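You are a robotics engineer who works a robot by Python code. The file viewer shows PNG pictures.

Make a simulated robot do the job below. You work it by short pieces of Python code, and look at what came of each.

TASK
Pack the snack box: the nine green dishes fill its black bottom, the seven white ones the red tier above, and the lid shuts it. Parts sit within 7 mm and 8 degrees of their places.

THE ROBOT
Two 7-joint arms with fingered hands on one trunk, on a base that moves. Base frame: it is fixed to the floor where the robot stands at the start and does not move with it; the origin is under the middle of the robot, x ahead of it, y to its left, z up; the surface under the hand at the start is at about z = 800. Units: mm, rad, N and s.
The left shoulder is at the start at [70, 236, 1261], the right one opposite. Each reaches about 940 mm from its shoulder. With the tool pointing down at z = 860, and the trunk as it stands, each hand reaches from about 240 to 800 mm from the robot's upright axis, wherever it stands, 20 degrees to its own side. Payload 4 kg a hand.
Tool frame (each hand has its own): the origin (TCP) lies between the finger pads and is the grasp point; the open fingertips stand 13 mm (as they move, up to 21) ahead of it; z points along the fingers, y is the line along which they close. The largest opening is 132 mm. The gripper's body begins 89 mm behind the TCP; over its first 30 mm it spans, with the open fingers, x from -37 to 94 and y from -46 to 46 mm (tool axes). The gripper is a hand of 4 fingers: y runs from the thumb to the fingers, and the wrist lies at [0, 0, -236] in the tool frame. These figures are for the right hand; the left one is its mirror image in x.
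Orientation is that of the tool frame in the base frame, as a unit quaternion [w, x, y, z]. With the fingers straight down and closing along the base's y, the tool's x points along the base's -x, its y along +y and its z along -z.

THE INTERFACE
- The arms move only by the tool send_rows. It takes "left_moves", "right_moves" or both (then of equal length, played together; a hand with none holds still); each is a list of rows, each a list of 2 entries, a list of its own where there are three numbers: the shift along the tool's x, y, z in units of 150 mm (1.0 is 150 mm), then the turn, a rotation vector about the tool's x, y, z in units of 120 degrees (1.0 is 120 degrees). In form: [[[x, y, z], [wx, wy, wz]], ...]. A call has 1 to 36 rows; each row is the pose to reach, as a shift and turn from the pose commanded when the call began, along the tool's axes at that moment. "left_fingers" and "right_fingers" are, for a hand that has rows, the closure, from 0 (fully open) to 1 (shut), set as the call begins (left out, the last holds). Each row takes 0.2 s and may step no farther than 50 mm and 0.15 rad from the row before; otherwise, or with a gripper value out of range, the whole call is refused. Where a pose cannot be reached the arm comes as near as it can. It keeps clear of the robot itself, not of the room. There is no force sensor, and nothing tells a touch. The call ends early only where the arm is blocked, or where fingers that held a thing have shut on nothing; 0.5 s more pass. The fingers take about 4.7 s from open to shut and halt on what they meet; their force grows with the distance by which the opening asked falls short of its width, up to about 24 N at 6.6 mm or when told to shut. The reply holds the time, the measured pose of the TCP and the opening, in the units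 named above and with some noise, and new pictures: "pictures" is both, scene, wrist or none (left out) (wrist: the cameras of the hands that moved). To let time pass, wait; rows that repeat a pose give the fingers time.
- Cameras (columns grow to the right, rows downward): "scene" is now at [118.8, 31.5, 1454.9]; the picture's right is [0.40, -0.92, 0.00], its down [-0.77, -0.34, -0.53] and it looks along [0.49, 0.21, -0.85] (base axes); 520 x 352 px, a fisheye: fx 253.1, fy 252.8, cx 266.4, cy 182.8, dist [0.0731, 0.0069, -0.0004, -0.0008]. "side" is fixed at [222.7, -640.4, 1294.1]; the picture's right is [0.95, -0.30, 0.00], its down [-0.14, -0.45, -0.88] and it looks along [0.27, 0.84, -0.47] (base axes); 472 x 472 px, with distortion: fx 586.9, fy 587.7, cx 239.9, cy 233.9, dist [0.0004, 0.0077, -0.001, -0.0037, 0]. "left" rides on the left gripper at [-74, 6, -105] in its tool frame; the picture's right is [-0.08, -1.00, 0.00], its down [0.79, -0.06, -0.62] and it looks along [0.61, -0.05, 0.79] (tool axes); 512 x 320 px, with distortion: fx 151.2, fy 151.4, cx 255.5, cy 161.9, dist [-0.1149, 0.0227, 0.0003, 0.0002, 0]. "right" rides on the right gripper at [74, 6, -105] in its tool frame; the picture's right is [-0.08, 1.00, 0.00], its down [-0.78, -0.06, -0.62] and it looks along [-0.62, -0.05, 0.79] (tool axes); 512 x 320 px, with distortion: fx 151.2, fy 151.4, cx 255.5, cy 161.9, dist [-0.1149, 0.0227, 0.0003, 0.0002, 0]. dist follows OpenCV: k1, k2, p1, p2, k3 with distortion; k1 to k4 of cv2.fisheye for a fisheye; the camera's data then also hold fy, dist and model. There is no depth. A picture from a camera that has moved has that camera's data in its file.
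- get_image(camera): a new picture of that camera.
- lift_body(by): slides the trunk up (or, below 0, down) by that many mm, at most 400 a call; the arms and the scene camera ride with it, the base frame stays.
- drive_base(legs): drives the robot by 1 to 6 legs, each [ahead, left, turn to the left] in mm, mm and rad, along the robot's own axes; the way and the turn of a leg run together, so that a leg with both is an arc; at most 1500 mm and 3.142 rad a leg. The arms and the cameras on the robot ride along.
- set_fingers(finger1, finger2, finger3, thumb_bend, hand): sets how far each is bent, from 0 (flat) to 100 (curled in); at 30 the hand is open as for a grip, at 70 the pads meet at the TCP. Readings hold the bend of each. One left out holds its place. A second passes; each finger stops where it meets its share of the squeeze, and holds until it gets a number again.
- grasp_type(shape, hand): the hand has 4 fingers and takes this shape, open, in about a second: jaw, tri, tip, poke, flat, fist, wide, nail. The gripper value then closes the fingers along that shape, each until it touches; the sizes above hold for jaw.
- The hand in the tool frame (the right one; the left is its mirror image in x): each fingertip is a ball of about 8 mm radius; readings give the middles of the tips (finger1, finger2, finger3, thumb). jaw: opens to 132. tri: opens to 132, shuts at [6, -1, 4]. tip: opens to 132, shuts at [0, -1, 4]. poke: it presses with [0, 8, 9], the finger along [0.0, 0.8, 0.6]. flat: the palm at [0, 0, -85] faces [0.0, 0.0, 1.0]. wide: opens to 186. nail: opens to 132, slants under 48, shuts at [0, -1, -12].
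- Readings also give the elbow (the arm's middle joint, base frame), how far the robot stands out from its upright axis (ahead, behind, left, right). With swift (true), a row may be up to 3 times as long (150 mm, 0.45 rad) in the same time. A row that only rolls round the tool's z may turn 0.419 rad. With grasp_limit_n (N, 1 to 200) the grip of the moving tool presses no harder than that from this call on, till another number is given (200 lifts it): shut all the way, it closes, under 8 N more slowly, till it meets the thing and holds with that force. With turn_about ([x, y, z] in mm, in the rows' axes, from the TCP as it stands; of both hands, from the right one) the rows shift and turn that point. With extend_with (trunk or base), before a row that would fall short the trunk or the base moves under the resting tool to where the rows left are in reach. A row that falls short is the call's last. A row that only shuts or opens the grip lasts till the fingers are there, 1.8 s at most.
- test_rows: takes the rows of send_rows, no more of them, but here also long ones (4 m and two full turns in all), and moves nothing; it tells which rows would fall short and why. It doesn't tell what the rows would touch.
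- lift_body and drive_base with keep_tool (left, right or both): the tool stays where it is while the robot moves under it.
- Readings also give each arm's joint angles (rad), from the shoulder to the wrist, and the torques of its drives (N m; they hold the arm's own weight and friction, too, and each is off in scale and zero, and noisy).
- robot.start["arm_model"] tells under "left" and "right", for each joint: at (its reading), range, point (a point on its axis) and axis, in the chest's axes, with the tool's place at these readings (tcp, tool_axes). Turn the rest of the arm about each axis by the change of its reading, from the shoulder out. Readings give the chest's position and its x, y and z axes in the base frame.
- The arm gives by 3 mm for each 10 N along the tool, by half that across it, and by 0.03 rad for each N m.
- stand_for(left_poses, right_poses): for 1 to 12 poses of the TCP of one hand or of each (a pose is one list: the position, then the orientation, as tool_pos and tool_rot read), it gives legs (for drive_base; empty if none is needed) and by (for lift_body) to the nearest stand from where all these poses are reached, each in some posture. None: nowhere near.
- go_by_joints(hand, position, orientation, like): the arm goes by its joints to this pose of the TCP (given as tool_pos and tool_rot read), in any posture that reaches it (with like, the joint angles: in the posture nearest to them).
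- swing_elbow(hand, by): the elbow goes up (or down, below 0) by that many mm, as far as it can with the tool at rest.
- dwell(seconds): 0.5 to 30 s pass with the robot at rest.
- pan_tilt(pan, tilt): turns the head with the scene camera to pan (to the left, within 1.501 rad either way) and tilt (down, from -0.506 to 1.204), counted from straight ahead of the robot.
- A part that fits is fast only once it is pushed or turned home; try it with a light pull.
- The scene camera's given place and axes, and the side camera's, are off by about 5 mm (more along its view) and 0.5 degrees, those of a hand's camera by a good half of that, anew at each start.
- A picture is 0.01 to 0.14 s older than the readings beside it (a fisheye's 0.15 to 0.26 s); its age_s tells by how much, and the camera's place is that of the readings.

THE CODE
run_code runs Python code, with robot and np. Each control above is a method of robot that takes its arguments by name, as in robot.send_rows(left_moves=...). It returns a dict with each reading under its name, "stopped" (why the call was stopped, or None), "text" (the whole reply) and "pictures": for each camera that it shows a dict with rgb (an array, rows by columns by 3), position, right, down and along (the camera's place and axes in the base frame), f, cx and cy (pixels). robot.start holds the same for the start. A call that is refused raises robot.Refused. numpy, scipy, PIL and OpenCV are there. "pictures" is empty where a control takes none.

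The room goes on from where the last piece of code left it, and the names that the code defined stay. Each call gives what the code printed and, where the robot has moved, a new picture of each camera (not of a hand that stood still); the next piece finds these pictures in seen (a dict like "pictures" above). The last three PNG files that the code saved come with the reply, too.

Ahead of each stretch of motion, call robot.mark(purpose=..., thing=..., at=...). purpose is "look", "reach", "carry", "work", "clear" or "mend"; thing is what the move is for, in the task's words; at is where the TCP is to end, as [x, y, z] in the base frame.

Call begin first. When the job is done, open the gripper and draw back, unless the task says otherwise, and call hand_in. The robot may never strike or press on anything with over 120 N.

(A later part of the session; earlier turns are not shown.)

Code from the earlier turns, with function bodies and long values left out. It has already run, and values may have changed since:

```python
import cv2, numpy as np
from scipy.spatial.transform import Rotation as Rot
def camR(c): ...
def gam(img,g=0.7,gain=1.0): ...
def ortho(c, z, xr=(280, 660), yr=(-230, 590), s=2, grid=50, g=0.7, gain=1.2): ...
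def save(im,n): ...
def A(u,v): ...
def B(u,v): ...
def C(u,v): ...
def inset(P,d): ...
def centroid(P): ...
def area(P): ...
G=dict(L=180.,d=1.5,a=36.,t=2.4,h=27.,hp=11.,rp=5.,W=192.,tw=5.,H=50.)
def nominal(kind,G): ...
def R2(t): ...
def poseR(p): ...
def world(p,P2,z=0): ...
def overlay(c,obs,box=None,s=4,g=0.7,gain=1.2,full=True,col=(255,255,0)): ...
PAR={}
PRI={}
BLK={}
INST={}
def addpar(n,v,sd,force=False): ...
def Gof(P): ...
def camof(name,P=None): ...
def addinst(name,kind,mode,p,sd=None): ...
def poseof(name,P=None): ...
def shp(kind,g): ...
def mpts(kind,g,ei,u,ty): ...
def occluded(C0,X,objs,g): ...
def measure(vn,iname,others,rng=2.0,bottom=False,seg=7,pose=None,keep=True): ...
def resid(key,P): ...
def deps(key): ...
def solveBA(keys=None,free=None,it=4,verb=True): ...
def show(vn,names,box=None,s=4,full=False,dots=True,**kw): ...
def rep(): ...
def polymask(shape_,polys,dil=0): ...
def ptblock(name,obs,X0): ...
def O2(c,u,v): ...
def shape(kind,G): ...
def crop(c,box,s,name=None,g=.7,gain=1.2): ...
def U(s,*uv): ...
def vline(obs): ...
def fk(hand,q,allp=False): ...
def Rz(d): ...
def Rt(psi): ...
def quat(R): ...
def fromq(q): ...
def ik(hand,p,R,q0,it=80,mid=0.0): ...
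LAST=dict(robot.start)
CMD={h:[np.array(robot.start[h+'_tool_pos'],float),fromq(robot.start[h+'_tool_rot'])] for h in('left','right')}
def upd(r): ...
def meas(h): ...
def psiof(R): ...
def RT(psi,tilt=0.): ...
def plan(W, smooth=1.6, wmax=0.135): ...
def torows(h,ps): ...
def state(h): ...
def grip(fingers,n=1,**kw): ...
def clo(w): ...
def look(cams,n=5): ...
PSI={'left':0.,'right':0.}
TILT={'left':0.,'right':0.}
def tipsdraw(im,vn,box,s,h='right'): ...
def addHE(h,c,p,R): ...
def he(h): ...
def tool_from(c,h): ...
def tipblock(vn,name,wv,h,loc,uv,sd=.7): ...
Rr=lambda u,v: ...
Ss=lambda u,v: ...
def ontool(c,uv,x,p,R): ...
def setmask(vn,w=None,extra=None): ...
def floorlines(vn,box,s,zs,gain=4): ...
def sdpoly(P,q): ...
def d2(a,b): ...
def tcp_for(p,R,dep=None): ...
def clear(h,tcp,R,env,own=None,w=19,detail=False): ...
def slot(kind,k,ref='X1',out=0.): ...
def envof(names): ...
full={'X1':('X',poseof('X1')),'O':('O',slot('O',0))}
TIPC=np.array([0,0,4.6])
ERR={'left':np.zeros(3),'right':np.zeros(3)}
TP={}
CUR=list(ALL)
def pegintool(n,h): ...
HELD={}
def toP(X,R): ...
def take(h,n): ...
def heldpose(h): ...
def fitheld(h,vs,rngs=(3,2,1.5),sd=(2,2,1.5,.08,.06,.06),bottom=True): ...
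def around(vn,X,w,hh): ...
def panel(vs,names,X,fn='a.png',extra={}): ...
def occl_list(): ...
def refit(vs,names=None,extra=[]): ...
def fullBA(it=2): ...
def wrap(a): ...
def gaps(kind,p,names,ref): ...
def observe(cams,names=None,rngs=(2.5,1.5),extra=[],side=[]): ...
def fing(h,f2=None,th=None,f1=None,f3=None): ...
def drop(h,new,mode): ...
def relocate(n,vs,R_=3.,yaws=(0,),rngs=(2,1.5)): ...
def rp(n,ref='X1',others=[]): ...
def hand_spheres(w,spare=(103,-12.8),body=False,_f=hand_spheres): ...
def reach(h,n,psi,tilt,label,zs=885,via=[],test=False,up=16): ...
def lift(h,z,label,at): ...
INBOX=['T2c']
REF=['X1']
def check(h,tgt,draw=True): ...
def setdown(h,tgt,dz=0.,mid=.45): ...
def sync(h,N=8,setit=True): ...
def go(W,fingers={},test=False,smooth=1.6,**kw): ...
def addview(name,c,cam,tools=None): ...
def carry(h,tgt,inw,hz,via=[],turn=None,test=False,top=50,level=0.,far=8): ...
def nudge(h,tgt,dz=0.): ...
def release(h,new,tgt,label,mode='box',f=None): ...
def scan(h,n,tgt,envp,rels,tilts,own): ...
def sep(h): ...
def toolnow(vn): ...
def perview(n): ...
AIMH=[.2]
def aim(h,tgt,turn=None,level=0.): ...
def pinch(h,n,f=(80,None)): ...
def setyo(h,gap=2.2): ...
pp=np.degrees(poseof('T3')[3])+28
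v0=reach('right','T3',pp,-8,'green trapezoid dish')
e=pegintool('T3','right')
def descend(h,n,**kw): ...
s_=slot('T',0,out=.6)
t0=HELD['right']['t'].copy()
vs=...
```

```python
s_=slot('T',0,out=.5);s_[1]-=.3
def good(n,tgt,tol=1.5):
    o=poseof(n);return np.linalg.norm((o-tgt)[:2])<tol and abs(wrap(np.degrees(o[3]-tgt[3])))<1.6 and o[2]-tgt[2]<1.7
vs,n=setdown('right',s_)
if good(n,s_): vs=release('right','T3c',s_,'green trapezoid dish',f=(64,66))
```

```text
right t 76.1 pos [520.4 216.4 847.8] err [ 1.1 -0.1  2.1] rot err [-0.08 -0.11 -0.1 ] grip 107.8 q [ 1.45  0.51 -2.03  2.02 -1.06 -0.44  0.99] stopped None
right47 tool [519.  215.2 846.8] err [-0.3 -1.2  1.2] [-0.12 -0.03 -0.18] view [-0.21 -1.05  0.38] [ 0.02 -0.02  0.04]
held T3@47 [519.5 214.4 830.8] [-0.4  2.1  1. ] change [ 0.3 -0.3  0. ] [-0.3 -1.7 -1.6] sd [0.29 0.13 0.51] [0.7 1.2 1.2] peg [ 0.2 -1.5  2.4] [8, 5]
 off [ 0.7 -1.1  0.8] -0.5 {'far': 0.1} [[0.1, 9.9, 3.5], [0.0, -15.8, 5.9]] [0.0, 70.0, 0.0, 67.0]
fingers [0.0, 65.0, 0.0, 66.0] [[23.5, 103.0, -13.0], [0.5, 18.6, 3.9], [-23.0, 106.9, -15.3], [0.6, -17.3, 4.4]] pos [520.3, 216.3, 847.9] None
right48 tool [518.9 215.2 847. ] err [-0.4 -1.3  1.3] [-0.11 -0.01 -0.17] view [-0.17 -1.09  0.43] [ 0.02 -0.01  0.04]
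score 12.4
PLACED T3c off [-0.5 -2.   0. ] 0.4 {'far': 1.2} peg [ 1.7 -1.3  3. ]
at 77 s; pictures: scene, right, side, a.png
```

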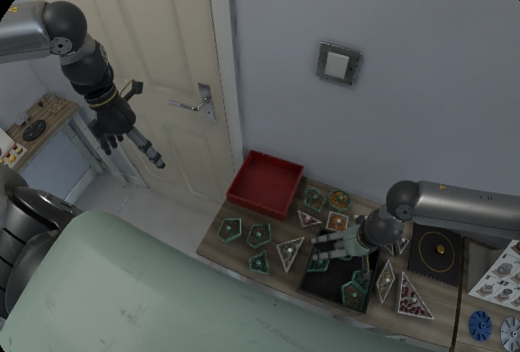

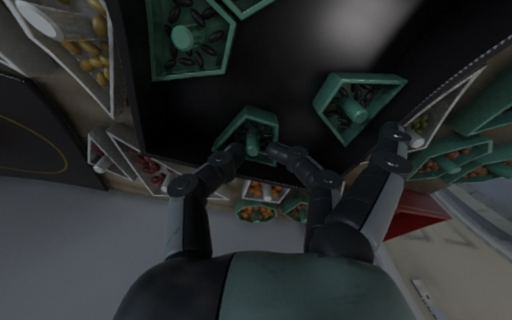

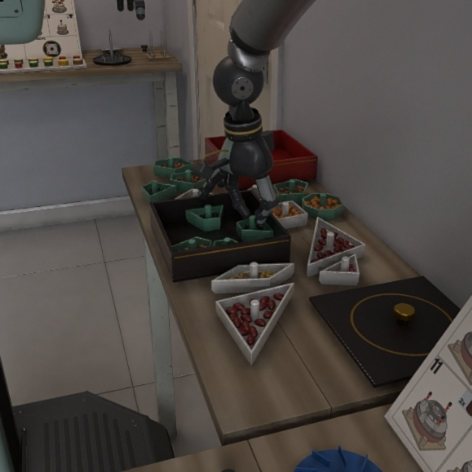

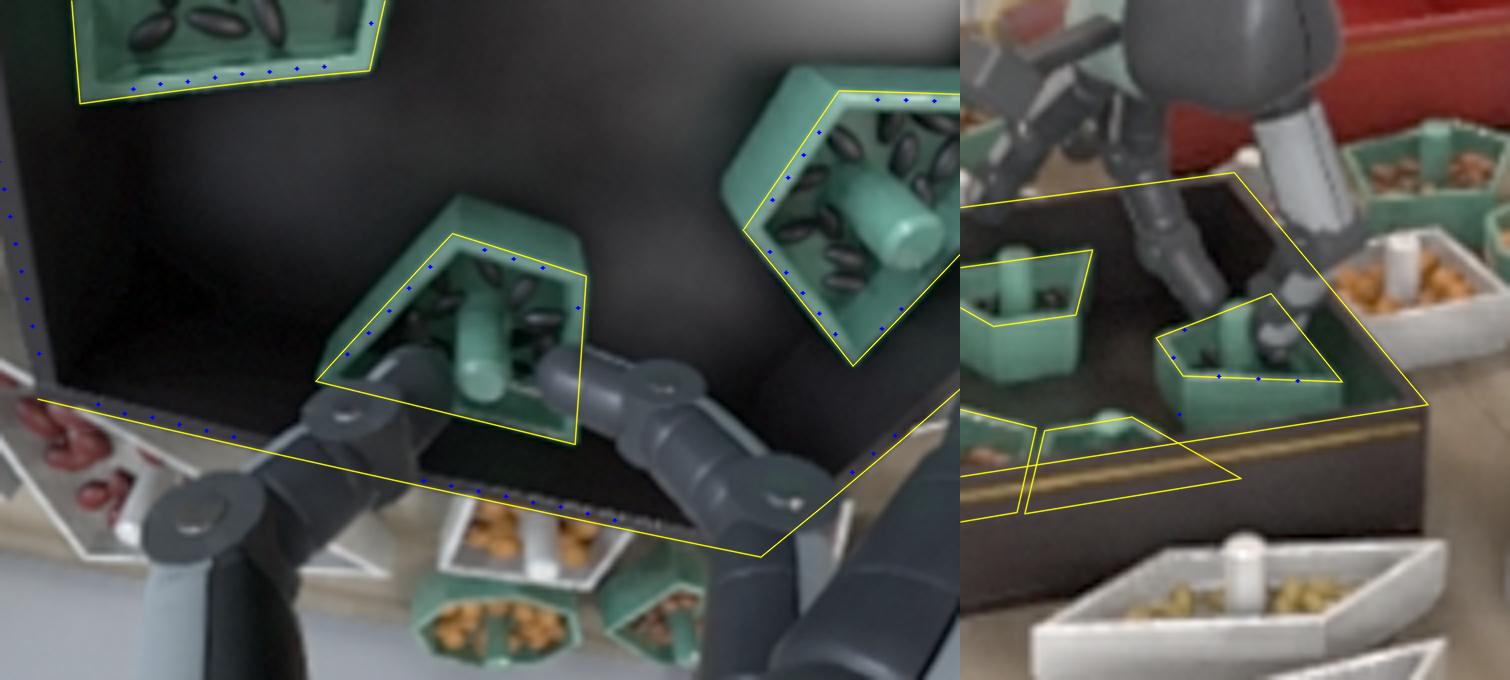

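```python
from scipy.optimize import minimize
def gapv(kind,p,polys,ref):
    Sx=world(p,shp(kind,G)[0])[:,:2];b=poseof(ref);q=(Sx-b[:2])@R2(b[3]);hw=G['W']/2-G['tw']
    out=[v+.6 for v in [hw-q[:,0].max(),hw-q[:,1].max(),hw+q[:,0].min(),hw+q[:,1].min()]]
    for Q in polys:
        best=-99
        for A_,B_ in((Sx,Q),(Q,Sx)):
            e=np.roll(A_,-1,0)-A_;nn=np.stack([e[:,1],-e[:,0]],1)/np.linalg.norm(e,axis=1)[:,None]
            best=max(best,((B_[None]-A_[:,None])*nn[:,None]).sum(2).min(1).max())
        out.append(best)
    return np.array(out)
def bestslot(kind,p0):
    polys=[world(poseof(n),shp(INST[n]['kind'],G)[0])[:,:2] for n in INBOX]
    mk=lambda x:p0+[x[0],x[1],0,np.radians(x[2]),0,0]
    f=lambda x:np.exp(-gapv(kind,mk(x),polys,REF[0])/.6).sum()+.02*(x@x)
    o=minimize(f,np.zeros(3),method='Nelder-Mead',options=dict(initial_simplex=np.vstack([np.zeros(3),np.eye(3)]),xatol=.02));p=mk(o.x)
    print('slot shift',o.x.round(1),gaps(kind,p,INBOX,REF[0]));return p
for n_ in INBOX: rp(n_,'X1',INBOX)
for k in (0,3,1): bestslot('P',slot('P',k,out=.4))
bestslot('O',slot('O',0))
TIPC[1]=0
scan('right','P3',slot('P',1),full,[-55,-50,-45,-40,40,45,50,150,160,170,180,190,200,210,225],(-10,0,10),'P1')
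```

```text
T2c [456.6 278.6 830. ] [90.1  0.   0. ] {'left': 2.7}
P4c [399.7 161.2 830. ] [-178.9    0.     0. ] {'near': 1.1, 'right': 0.8, 'T4c': 2.5}
T4c [453.9 150.6 830. ] [-89.4   0.    0. ] {'right': 0.2, 'P4c': 2.5}
T3c [518.2 213.5 830. ] [0.5 0.  0. ] {'far': 1.2}
slot shift [ 0.6 -2.2 -0. ] {'far': 0.5, 'left': 3.4, 'T2c': 1.0, 'T3c': 2.3}
slot shift [-1.1 -0.3  0.4] {'far': 2.0, 'right': 0.7, 'T4c': 1.9, 'T3c': 1.2}
slot shift [ 0.7 -0.7  0. ] {'left': 1.9, 'near': 1.8, 'T2c': 4.3}
slot shift [ 0.2 -0.6  0.1] {'T2c': 1.7, 'P4c': 1.9, 'T4c': 2.6, 'T3c': 2.2}
-55 psi  116   9.4 wall  4|  1.7 X1 0   11.0 X1    2|  0.5 X1 0   10.0 X1    2| -0.8 X1 0
-50 psi  121   3.4 X1    3|  3.5 X1 0    5.2 X1    3|  2.1 X1 0    7.4 X1    3|  0.6 X1 0
-45 psi  126  -0.1 X1    3|  2.5 X1 0   -1.6 X1    3|  3.9 X1 0   -0.7 X1    3|  2.2 X1 0
-40 psi  131   3.1 Q     2|  0.8 X1 0    0.6 X1    3|  2.4 X1 0   -1.2 X1    3|  3.8 X1 0
40 psi -149  -4.5 wall  5|  3.8 X1 0    0.8 wall  5|  2.4 X1 0    4.5 wall  2|  0.9 X1 0
45 psi -144  -3.1 wall  5|  3.8 X1 2    1.4 wall  2|  4.3 X1 0    2.3 wall  2|  2.5 X1 0
50 psi -139  -1.5 wall  5| -2.4 X1 2   -0.5 wall  2|  2.1 X1 2    0.4 wall  2|  4.4 X1 0
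150 psi  -39  -8.0 X2    3|  5.6 X1 1   -6.8 X2    3|  4.4 X1 1   -5.0 X2    3|  3.0 X1 1
160 psi  -29  -1.6 X2    3|  3.4 X1 1   -5.4 X2    3|  2.7 X1 1   -9.5 X2    3|  1.8 X1 1
170 psi  -19   6.1 X2    3|  2.0 X1 1    2.3 X2    3|  1.6 X1 1   -1.9 X2    3|  1.2 X1 1
180 psi   -9  11.3 X2    3|  1.2 X1 1    8.1 X2    3|  1.3 X1 1    0.4 wall  4|  1.2 X1 1
190 psi    1   9.1 X2    2| -4.1 X1 2   12.1 X2    3| -0.2 X1 2    0.2 wall  4|  2.0 X1 1
200 psi   11   4.6 X2    2|  1.8 X1 1    8.3 X2    2|  2.7 X1 1    0.5 wall  4|  3.5 X1 1
210 psi   21  -1.6 X2    2|  3.1 X1 1    2.6 X2    2|  0.8 X1 3    1.4 wall  4| -0.8 X1 3
225 psi   36 -11.1 X2    2|  2.1 X1 0   -9.4 X2    2|  3.9 X1 0   -5.7 X2    2|  4.3 X1 3
at 77 s; pictures: none, as the robot has not moved
```

```python
def approach(h,n,psi,tilt,label,**kw):
    setyo(h);v0=reach(h,n,psi,tilt,label,**kw);e=pegintool(n,h);print(poseof(n)[:4].round(2),e);vs=v0;ok=False
    if np.abs(e-[-20*np.sin(np.radians(tilt)),TIPC[1],21.1]).max()<4.5:
        vs=descend(h,n);e=pegintool(n,h);ok=abs(e[0])<1.7 and -1.2<e[2]<2.3
    panel([v0[0],vs[0]],[n],poseof(n)[:3],'b.png');return ok
def grasp_lift(h,n,z,label,tgt,f=(80,None)):
    vs,m=pinch(h,n,f)
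    if not 23<sep(h)<27.2: return False
    vs,m=lift(h,z,label,tgt[:3]+[0,0,15]);panel(vs,[m],poseof(m)[:3]);print(' sep',round(sep(h),1));return True
s_=bestslot('P',slot('P',3,out=.4))
if approach('right','P3',wrap(np.degrees(poseof('P3')[3])+200),-2,'green pentagon dish'):
    grasp_lift('right','P3',885,'green pentagon dish',s_,f=(80,None))
```

```text
slot shift [-1.1 -0.3  0.4] {'far': 2.0, 'right': 0.7, 'T4c': 1.9, 'T3c': 1.2}
right t 80.2 pos [651.8 359.8 857.3] err [ 1.   0.6 -0.2] rot err [-0.21  0.02  0.38] grip 108.4 q [ 1.44 -0.02 -1.92  1.18 -1.18 -0.02  1.02] stopped None
right49 tool [650.3 359.8 858.6] err [-0.5  0.6  1.1] [-0.32  0.09  0.18] view [ 0.67 -0.77  0.52] [ 0.07 -0.08  0.14]
[650.94 359.2  822.74   2.99] [ 0.2 -0.6 22.2]
right t 81.2 pos [652.3 358.1 836.6] err [ 1.  -0.5  0.2] rot err [-0.21  0.02  0.38] grip 108.4 q [ 1.41 -0.03 -1.95  1.13 -1.15 -0.03  0.99] stopped None
right50 tool [651.1 358.1 836.9] err [-0.1 -0.5  0.4] [-0.32  0.04  0.18] view [ 1.49 -0.23 -0.67] [-0.01 -0.12  0.1 ]
 peg [-0.   1.1  0.4] [[-0.3, 17.8, 5.1], [0.6, -17.3, 4.4]]
fingers [0.0, 71.0, 0.0, 66.0] [[23.5, 103.0, -13.0], [-0.1, 7.8, 1.8], [-23.0, 106.9, -15.3], [0.6, -17.3, 4.4]] pos [652.4, 357.9, 836.6] None
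right51 tool [651.2 357.8 836.9] err [-0.1 -0.7  0.5] [-0.34  0.02  0.18] view [ 1.5  -0.22 -0.71] [-0.02 -0.12  0.1 ]
 sep 25.1
held P3@51 [651.6 355.2 822.7] [171.5  -0.1  -0.5] change [-0.  -0.3 -0.1] [ 0.1 -0.1 -0.5] sd [0.12 0.08 0.18] [0.2 0.5 0.3] peg [ 0.2 -2.6  0.5] [19, 6]
right t 84.0 pos [651.2 358.2 884.8] err [-0.1 -0.4 -0.2] rot err [-0.21  0.02  0.38] grip 108.2 q [ 1.5   0.   -1.9   1.25 -1.22  0.    1.05] stopped None
right52 tool [649.6 357.8 885. ] err [-1.7 -0.7 -0. ] [-0.32 -0.01  0.18] view [ 1.06 -0.5  -0.44] [ 0.02 -0.13  0.05]
[[-0.1, 7.8, 1.8], [-0.1, -17.5, 3.4]]
held P3@52 [650.2 355.4 871. ] [172.2  -0.8  -1.4] change [0.1 0.2 0.2] [ 0.8 -0.7 -0.9] sd [0.14 0.09 0.21] [0.3 0.5 0.4] peg [ 0.2 -2.3  0.3] [18, 10]
 sep 25.3
at 84 s; pictures: scene, right, side, b.png, a.png
```

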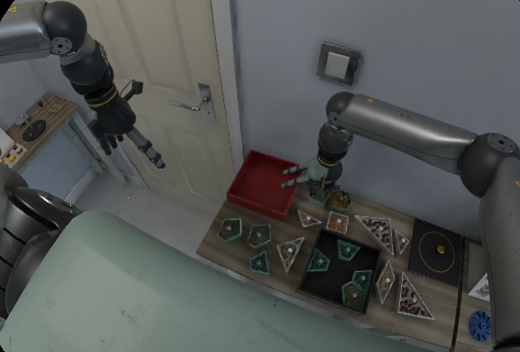

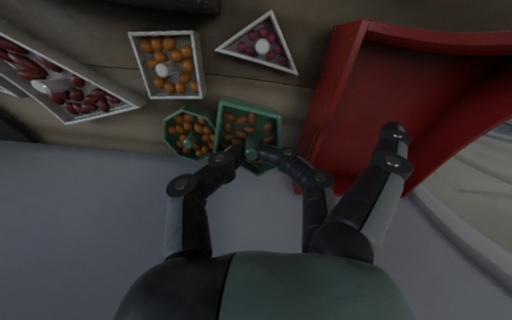

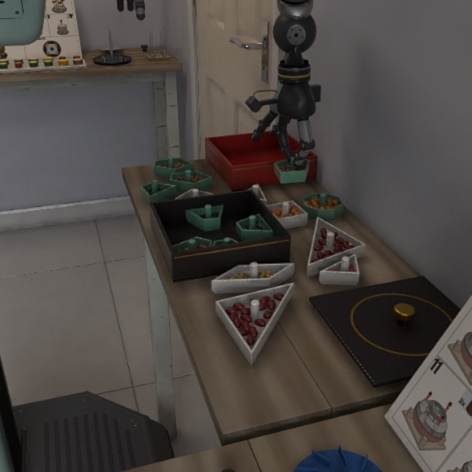

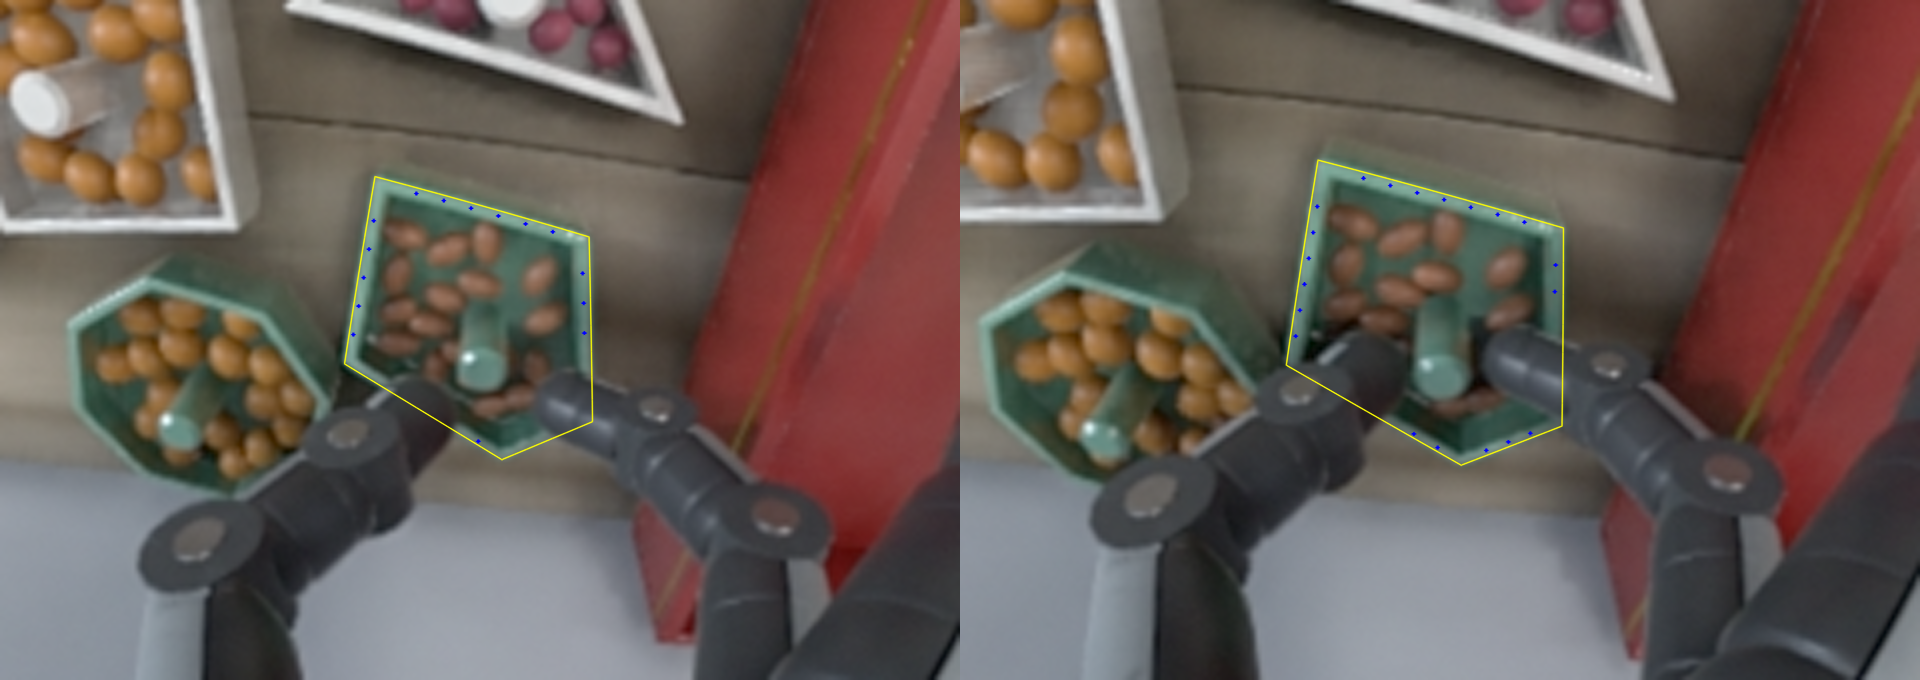

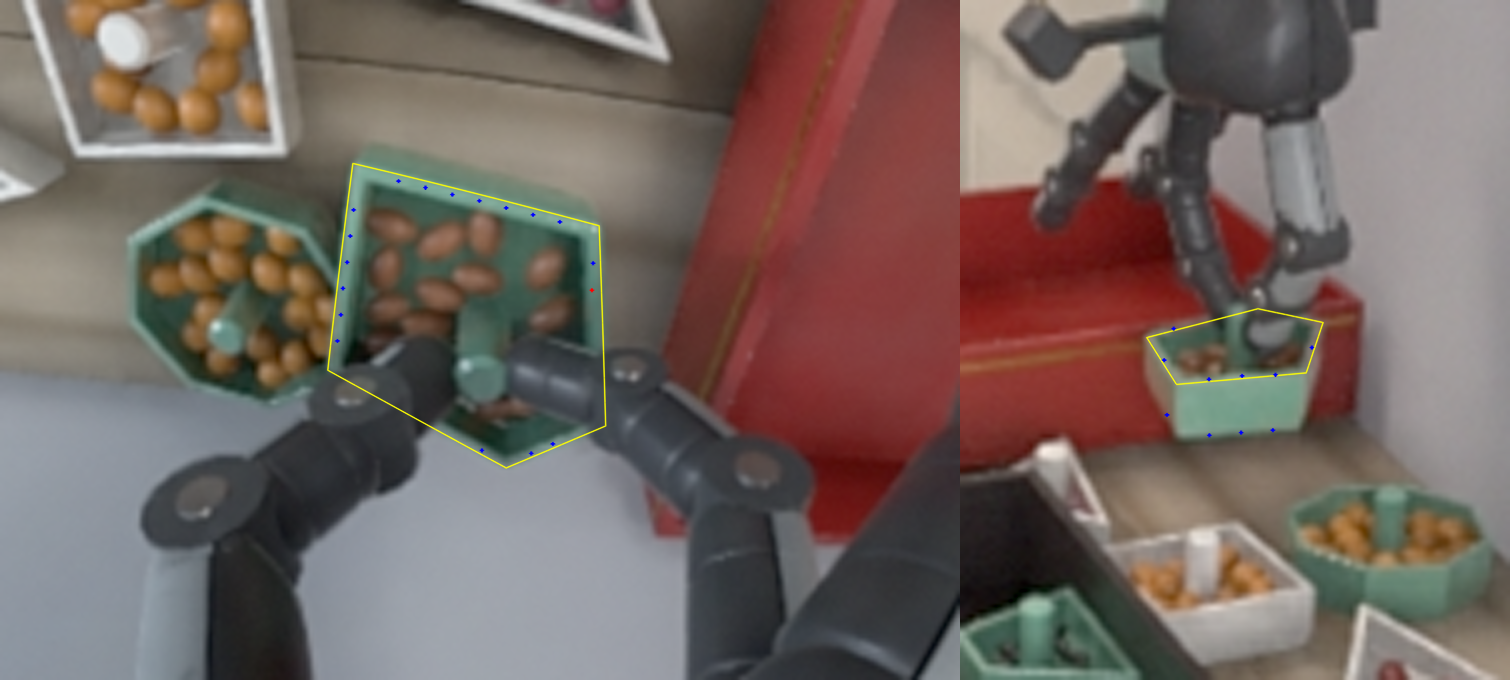

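```python
AIMH[0]=.6
vs,n=carry('right',s_,[-2.5,3],27,via=[([600,290,898],.4,30)],turn=98)
```

```text
right t 87.6 pos [503.7 162.8 871.5] err [1.  0.2 0.5] rot err [-0.21  0.11 -0.21] grip 108.2 q [ 1.64  0.59 -2.18  2.07 -1.   -0.2  -0.51] stopped None
right53 tool [503.5 163.5 871.5] err [0.8 0.9 0.5] [-0.36  0.08 -0.32] view [-0.58  0.43 -0.72] [-0.03  0.02  0.03]
held P3@53 [505.4 164.1 857.9] [-89.7   1.6   0.1] change [-0.4 -0.3  0.3] [0.3 0.5 0.3] sd [0.1  0.13 0.2 ] [0.3 0.4 0.6] peg [ 0.5 -1.9 -0. ] [18, 7]
 off [-2.3  3.2 27.8] -0.2 {'far': 4.4, 'right': 4.3, 'T4c': 1.0, 'T3c': -1.1} [[-0.1, 7.8, 1.8], [-0.1, -17.5, 3.4]] [0.0, 71.0, 0.0, 65.0]
at 88 s; pictures: scene, right, side, a.png
```

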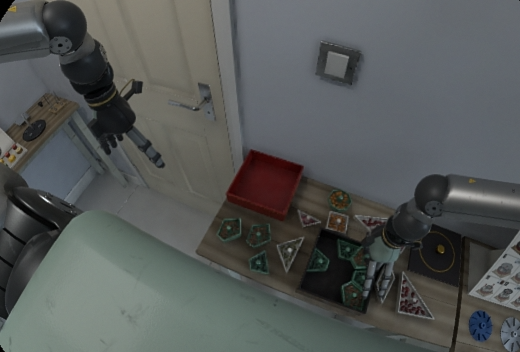

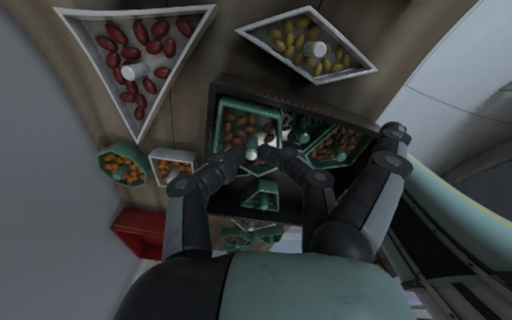

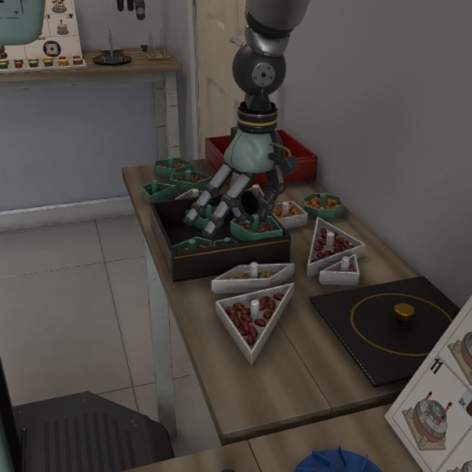

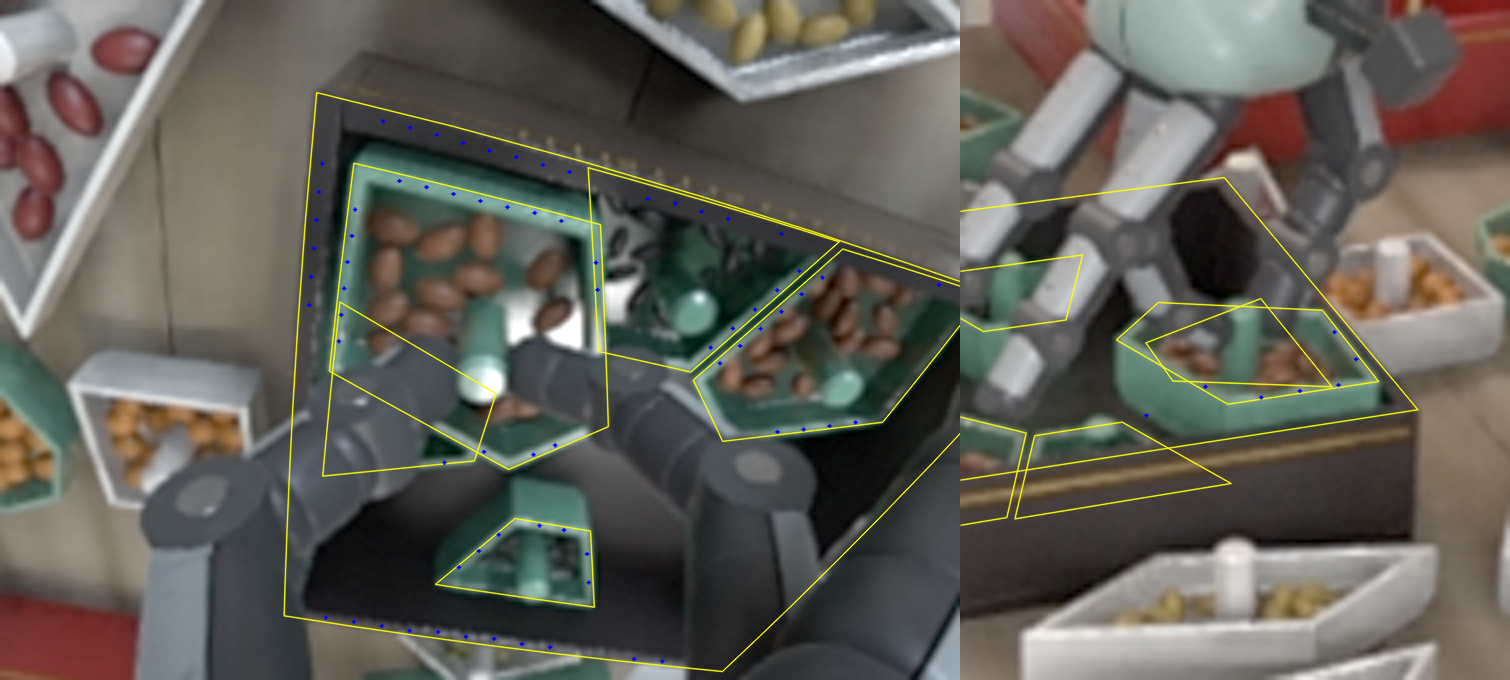

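```python
def insert(h,tgt,hz=18,dz=0.):
    g,ps,tl=aim(h,tgt);t=g-ERR[h];h0=CMD[h][0][2]-t[2];H=dict(HELD[h])
    go({h:[(t+[0,0,h0-2],ps,tl,4),(t+[0,0,hz],ps,tl,4)]},smooth=1);vs,n=check(h,tgt)
    o=poseof(n);dr=np.degrees(np.linalg.norm(Rot.from_matrix(H['R'].T@HELD[h]['R']).as_rotvec()))
    if np.abs(H['t']-HELD[h]['t']).max()>1.6 or dr>4 or o[2]-tgt[2]>hz+2.2 or np.linalg.norm((o-tgt)[:2])>2.6:
        print('CHECK',dr,HELD[h]['t']-H['t']);return vs,n,False
    g,ps,tl=aim(h,tgt);t=g-ERR[h]+[0,0,dz];t[:2]=CMD[h][0][:2]+.7*(t-CMD[h][0])[:2];ps=PSI[h]+.7*(ps-PSI[h])
    go({h:[(t,ps,tl,5)]},smooth=1);vs,n=check(h,tgt);return vs,n,good(n,tgt)
vs,n,ok=insert('right',s_)
if ok: vs=release('right','P3c',s_,'green pentagon dish',f=(64,65))
```

```text
right t 88.7 pos [505.  159.9 861.6] err [-0.1  0.8  0.4] rot err [-0.25 -0.15  0.1 ] grip 108.2 q [ 1.62  0.6  -2.2   2.06 -0.98 -0.22 -0.55] stopped None
right54 tool [505.3 159.9 861.6] err [0.2 0.8 0.5] [-0.18 -0.29 -0.03] view [-0.48  1.22 -0.16] [ 0.11 -0.13  0.01]
held P3@54 [507.5 161.2 847.2] [-89.5   0.9   1.4] change [ 0.2  0.7 -0.8] [-0.3 -0.9  1.6] sd [0.16 0.32 0.6 ] [0.3 0.5 1.1] peg [-0.2 -2.7  0.8] [17, 1]
 off [-0.2  0.3 17.2] 0.0 {'far': 2.5, 'right': 1.2, 'T4c': 1.6, 'T3c': 1.0} [[-0.1, 7.8, 1.8], [-0.1, -17.5, 3.4]] [0.0, 71.0, 0.0, 65.0]
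right t 90.0 pos [505.9 159.  844.1] err [0.4 0.3 0.1] rot err [-0.15 -0.21  0.1 ] grip 108.2 q [ 1.58  0.59 -2.21  2.02 -0.96 -0.23 -0.58] stopped None
right55 tool [506.3 159.4 844.4] err [0.8 0.7 0.4] [-0.15 -0.25 -0.02] view [-1.11  0.63  0.7 ] [-0.12 -0.04  0.13]
held P3@55 [508.5 160.5 829.9] [-89.3   0.7   1.3] change [-0.  -0.2 -0.1] [ 0.2 -0.3 -0.1] sd [1.25 1.59 1.33] [2.6 2.6 2.8] peg [-0.1 -2.6  0.8] [3, 0]
 off [ 0.7 -0.4 -0.1] 0.2 {'far': 1.4, 'right': 0.5, 'T4c': 2.3, 'T3c': 1.1} [[-0.1, 7.8, 1.8], [-0.1, -17.5, 3.4]] [0.0, 71.0, 0.0, 65.0]
fingers [0.0, 65.0, 0.0, 65.0] [[23.5, 103.0, -13.0], [0.7, 16.7, 3.0], [-23.0, 106.9, -15.3], [0.3, -18.5, 4.0]] pos [505.9, 158.7, 844.5] None
right56 tool [506.4 159.1 844.8] err [0.9 0.4 0.8] [-0.16 -0.29 -0.04] view [-1.15  0.64  0.68] [-0.12 -0.04  0.14]
score 7.5
PLACED P3c off [-0.2 -1.4  0. ] -1.1 {'far': 2.2, 'right': -1.0, 'T4c': 0.7, 'T3c': 2.4} peg [ 0.1 -1.2  1.1]
at 91 s; pictures: scene, right, side, a.png
```

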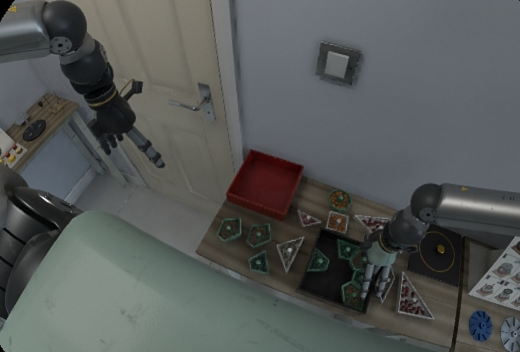

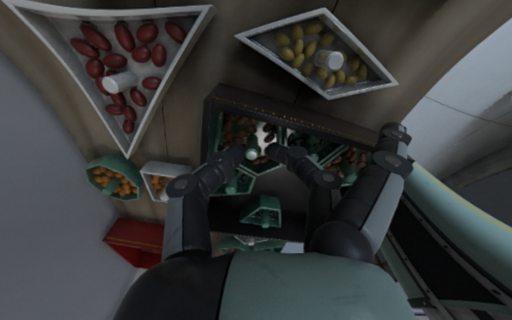

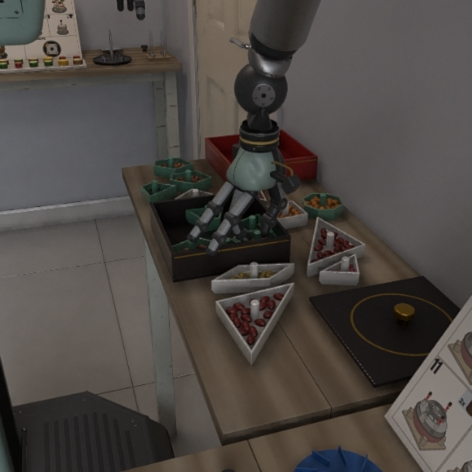

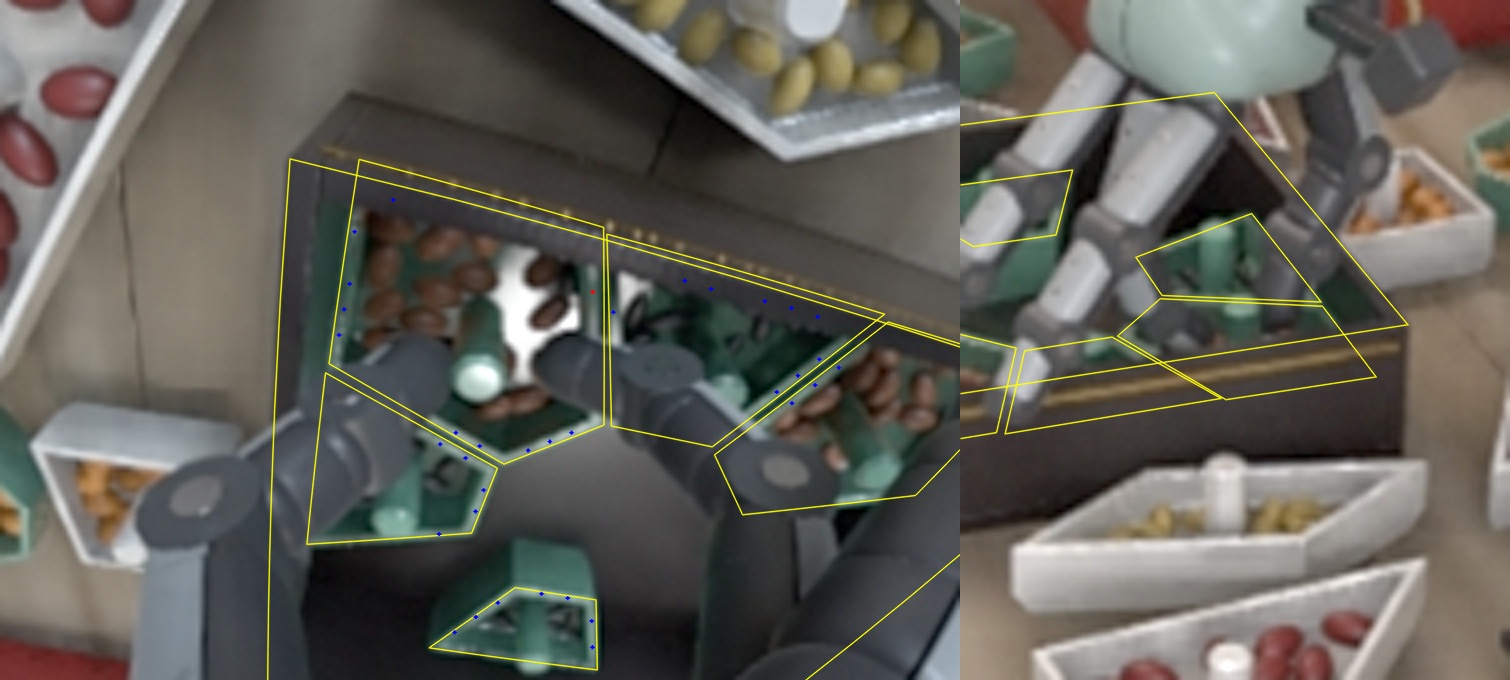

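```python
for v in vs: BLK.pop((v,'P3c'),None)
PAR['o:P3c'][:]=PRI['o:P3c'][0]
TIPC[1]=0;print(poseof('O'))
scan('right','O',slot('O',0),full,[-5,-2,0,2,5],(-6,-3,0,3),'O')
```

```text
[680.95448797 278.37140121 822.73598959   0.54636503   0.           0.        ]
-5 psi   26   9.6 wall  4|  2.0 X1 2    7.8 wall  4|  2.1 X1 3    6.0 wall  4|  1.1 X1 3    2.2 wall  4|  0.0 X1 3
-2 psi   29   9.4 wall  4|  1.3 X1 2    7.6 wall  4|  2.2 X1 2    5.9 wall  4|  2.0 X1 3    2.4 wall  4|  1.0 X1 3
0 psi   31   9.3 wall  4|  0.8 X1 2    7.5 wall  4|  1.6 X1 2    5.8 wall  4|  2.5 X1 2    2.4 wall  4|  1.6 X1 3
2 psi   33   9.1 wall  4|  0.0 X1 2    7.4 wall  4|  0.9 X1 2    5.7 wall  4|  1.9 X1 2    2.5 wall  4|  2.2 X1 3
5 psi   36   8.9 wall  4| -1.1 X1 2    7.3 wall  4| -0.0 X1 2    5.6 wall  4|  1.0 X1 2    2.7 wall  4|  2.1 X1 2
at 91 s; pictures: none, as the robot has not moved
```

```python
def pinch(h,n,f=(80,None)):
    fing(h,*f)
    if sep(h)>26.7: fing(h,80)
    vs=observe([h,'side'],names=[k for k in CUR if k!=n]);take(h,n);HELD[h]['t'][1]=LAST[h+'_fingertips'][3][1]+15;HELD[h]['n']=n[:2] if n[1:2].isdigit() else n[:1]
    print(' sep',round(sep(h),1));n=fitheld(h,vs,sd=(2,2,.5,.08,.02,.02));panel(vs,[n],poseof(n)[:3]);return vs,n
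s_=slot('O',0)
if approach('right','O',np.degrees(poseof('O')[3])-5,0,'green octagon dish'):
    grasp_lift('right','O',885,'green octagon dish',s_,f=(80,67.5))
for n_ in INBOX: rp(n_,'X1',INBOX)
s_=bestslot('O',slot('O',0))
import os;os.remove('b.png')
```

```text
right t 95.1 pos [681.4 279.7 857.6] err [1.  0.3 0.1] rot err [0.11 0.03 0.05] grip 110.3 q [ 1.45  0.13 -1.92  1.18 -1.18  0.02  0.6 ] stopped None
right57 tool [680.6 279.4 857.9] err [ 0.2 -0.1  0.3] [-0.03  0.01 -0.09] view [ 0.87 -0.19 -0.61] [ 0.09 -0.05  0.04]
[680.96 278.36 822.74   0.55] [ 0.1 -1.  21.4]
right t 96.4 pos [680.1 279.9 836.1] err [-0.1  0.4 -1.1] rot err [0.11 0.03 0.18] grip 110.3 q [ 1.43  0.12 -1.96  1.14 -1.14  0.04  0.6 ] stopped None
right58 tool [679.7 279.5 837. ] err [-0.5 -0.  -0.1] [-0.02 -0.03 -0.04] view [-1.03  0.1   0.47] [-0.06 -0.17  0.06]
 peg [-0.6 -1.6  0.6] [[0.2, 17.9, 4.9], [0.3, -18.5, 4.0]]
fingers [0.0, 69.0, 0.0, 67.0] [[23.5, 103.0, -13.0], [-0.1, 10.6, 3.1], [-23.0, 106.9, -15.3], [-0.1, -15.2, 4.2]] pos [680.2, 279.9, 835.9] None
right59 tool [679.7 279.7 836.7] err [-0.5  0.1 -0.5] [-0.03 -0.03 -0.04] view [-0.84 -0.03  0.59] [-0.05 -0.17  0.05]
 sep 25.8
held O@59 [680.1 279.9 822.8] [31.9 -0.1 -0.4] change [-0.2  0.2  0.1] [ 0.6 -0.1 -0.4] sd [0.11 0.09 0.2 ] [0.5 0.4 0.4] peg [-0.4  0.1  0.1] [17, 7]
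right t 98.5 pos [680.7 280.7 884.3] err [ 0.5  1.2 -0.7] rot err [0.11 0.03 0.18] grip 106.0 q [ 1.5   0.15 -1.91  1.24 -1.21  0.05  0.64] stopped None
right60 tool [680.2 279.8 885. ] err [-0.1  0.3  0. ] [ 0.01 -0.05 -0.09] view [0.38 0.81 0.71] [-0.   -0.04  0.04]
[[-0.1, 10.6, 3.1], [0.4, -14.3, 2.2]]
held O@60 [680.8 279.9 871.5] [34.2 -2.4 -2.1] change [ 0.3 -0.1  0.3] [ 2.3 -2.3 -1.7] sd [0.1  0.1  0.18] [0.6 0.4 0.3] peg [-0.4  0.6 -0.1] [18, 12]
 sep 24.9
T2c [456.6 278.6 830. ] [90.1  0.   0. ] {'left': 2.7}
P4c [399.6 161.3 830. ] [-179.1    0.     0. ] {'near': 1.1, 'right': 1.0, 'T4c': 2.8}
T4c [454.  150.6 830. ] [-89.3   0.    0. ] {'right': 0.1, 'P4c': 2.8, 'P3c': 3.3}
T3c [518.1 213.8 830. ] [0. 0. 0.] {'far': 1.5, 'P3c': -0.1}
P3c [509.2 161.7 830. ] [-90.1   0.    0. ] {'far': 0.6, 'right': 1.5, 'T4c': 3.3, 'T3c': -0.1}
slot shift [-0.1 -0.5  0. ] {'T2c': 1.6, 'P4c': 1.9, 'T4c': 2.8, 'T3c': 2.4, 'P3c': 2.4}
at 99 s; pictures: scene, right, side, a.png
```

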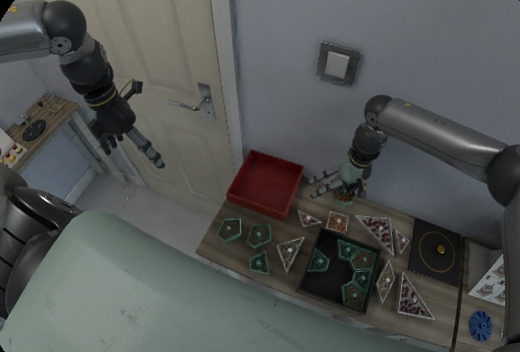

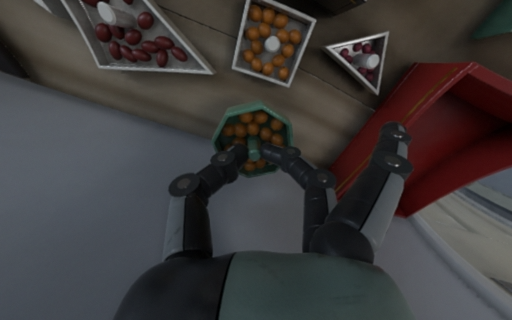

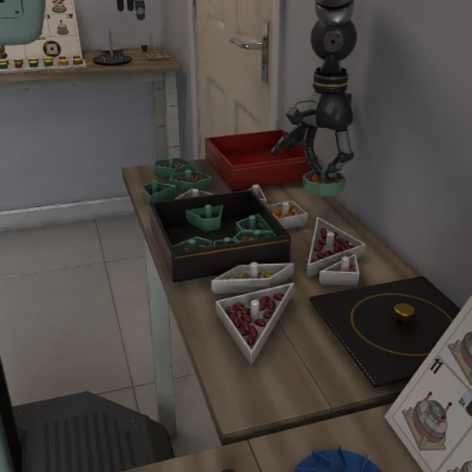

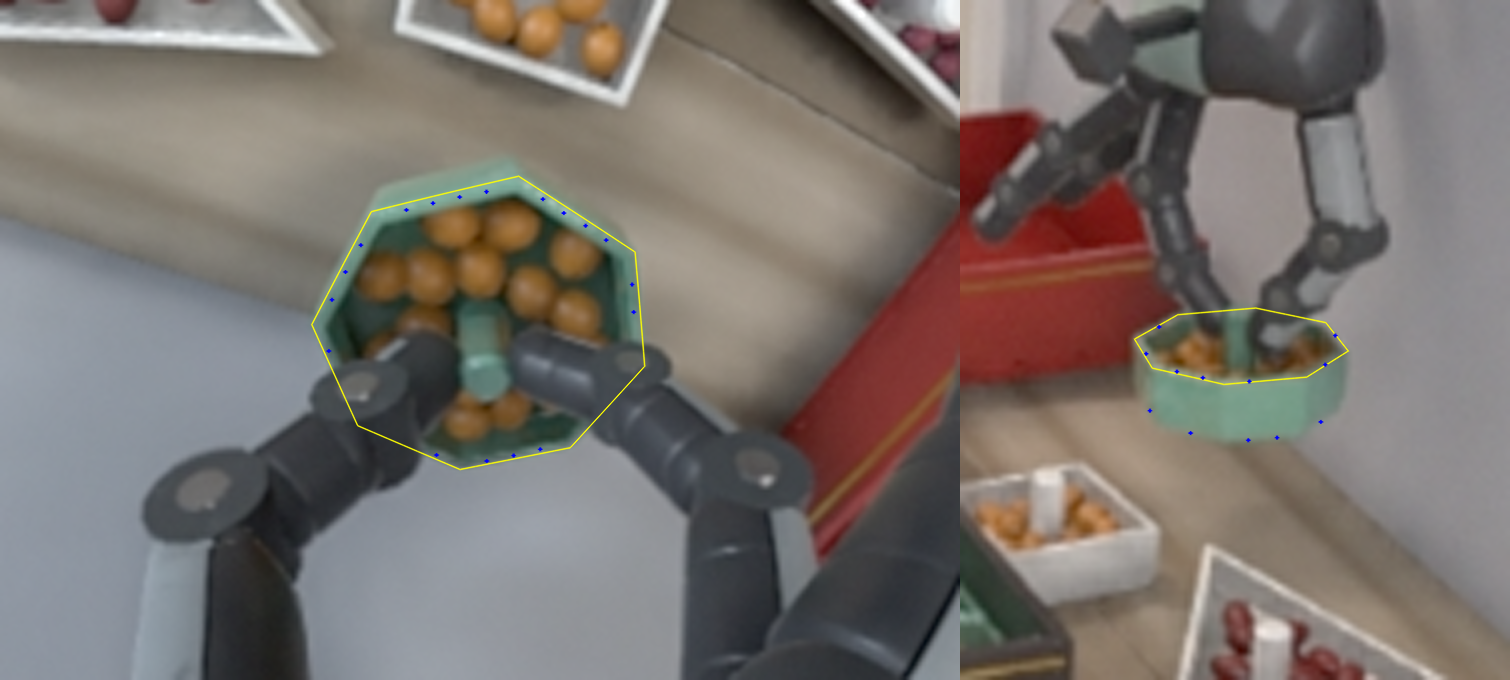

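```python
def carry(h,tgt,inw,hz,via=[],turn=None,test=False,top=50,level=0.,far=8):
    g,ps,tl=aim(h,tgt,turn,level);inw=np.r_[inw,0.];u=inw/max(np.linalg.norm(inw),1e-6)
    W=[(np.array(p,float),PSI[h]+(ps-PSI[h])*f,TILT[h],v) for p,f,v in via]
    W+=[(g+u*far+[0,0,top+6],ps,tl,32),(g+inw+u*1.5+[0,0,top-8],ps,tl,12),(g+inw+[0,0,hz],ps,tl,12)]
    if test: return go({h:W+[(g,ps,tl,10)]},test=True)
    go({h:W});return check(h,tgt)
vs,n=carry('right',s_,[0,0],28,via=[([620,262,896],.3,30)])
s_=bestslot('O',slot('O',0))
if np.linalg.norm((poseof(n)-s_)[:2])<5:
    vs,n,ok=insert('right',s_)
    if ok: vs=release('right','Oc',s_,'green octagon dish',f=(63.5,66))
```

```text
right t 101.4 pos [453.2 216.4 872.6] err [-0.1  0.2  1. ] rot err [-0.21  0.24 -0.12] grip 106.0 q [ 1.47  0.47 -2.    2.15 -1.22 -0.32  1.78] stopped None
right61 tool [453.1 214.9 872.4] err [-0.2 -1.3  0.8] [-0.2   0.15 -0.09] view [ 0.91 -0.34 -0.07] [ 0.05  0.04 -0.04]
held O@61 [453.2 214.3 859.6] [-0.  -2.6  0.6] change [-0.4 -0.3  0.7] [-0.1  0.8  0.8] sd [0.1  0.1  0.18] [0.6 0.4 0.2] peg [-0.2  0.1 -0.9] [17, 14]
 off [-0.7 -0.9 29.5] -0.1 {'T2c': 3.1, 'P4c': 0.3, 'T4c': 1.3, 'T3c': 3.3, 'P3c': 1.5} [[-0.1, 10.6, 3.1], [0.4, -14.3, 2.2]] [0.0, 69.0, 0.0, 66.0]
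slot shift [-0.2 -0.4  0. ] {'T2c': 1.6, 'P4c': 1.8, 'T4c': 2.8, 'T3c': 2.6, 'P3c': 2.0}
right t 102.8 pos [454.1 217.6 860.4] err [ 0.1 -0.3  0.4] rot err [-0.22  0.13 -0.14] grip 106.0 q [ 1.45  0.46 -2.    2.12 -1.2  -0.35  1.75] stopped None
right62 tool [453.3 216.6 860. ] err [-0.7 -1.3 -0. ] [-0.19  0.12 -0.21] view [-0.32  0.3  -0.64] [ 0.04  0.05 -0.03]
held O@62 [453.3 216.1 847.4] [ 0.  -2.9  0.9] change [-0.1  0.1  0.2] [ 0.  -0.3  0.4] sd [0.11 0.09 0.19] [0.5 0.4 0.3] peg [-0.2  0.2 -1.1] [17, 9]
 off [-0.5  0.8 17.4] -0.1 {'T2c': 1.4, 'P4c': 1.5, 'T4c': 3.0, 'T3c': 3.2, 'P3c': 3.0} [[-0.1, 10.6, 3.1], [0.4, -14.3, 2.2]] [0.0, 69.0, 0.0, 66.0]
right t 104.1 pos [454.3 218.2 842.1] err [-0.2  0.4 -0.5] rot err [-0.11  0.12 -0.21] grip 106.4 q [ 1.41  0.45 -2.02  2.08 -1.18 -0.37  1.72] stopped None
right63 tool [453.5 216.8 842.6] err [-1. -1. -0.] [-0.17  0.12 -0.28] view [ 0.57 -0.42  0.42] [ 0.01 -0.03 -0.03]
held O@63 [453.7 216.5 830. ] [-0.6 -0.7  0.6] change [0.2 0.3 0. ] [-0.6  2.1 -0.4] sd [0.11 0.1  0.23] [0.5 0.5 0.3] peg [-0.3 -0.  -1.1] [17, 7]
 off [-0.1  1.2 -0. ] -0.7 {'T2c': 0.3, 'P4c': 2.2, 'T4c': 3.7, 'T3c': 2.6, 'P3c': 3.8} [[-0.1, 10.6, 3.1], [0.4, -14.3, 2.2]] [0.0, 69.0, 0.0, 66.0]
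fingers [0.0, 63.0, 0.0, 66.0] [[23.5, 103.0, -13.0], [0.6, 20.2, 4.7], [-23.0, 106.9, -15.3], [0.0, -16.9, 3.9]] pos [454.1, 218.6, 841.7] None
right64 tool [453.3 217.2 842.1] err [-1.2 -0.6 -0.5] [-0.19  0.12 -0.28] view [ 0.51 -0.41  0.42] [ 0.   -0.03 -0.03]
score 19.7
PLACED Oc off [-0.3  1.2  0. ] -0.6 {'T2c': 0.2, 'P4c': 2.3, 'T4c': 3.9, 'T3c': 2.7, 'P3c': 4.0} peg [-0.3 -0.6 -1.6]
at 105 s; pictures: scene, right, side, a.png
```

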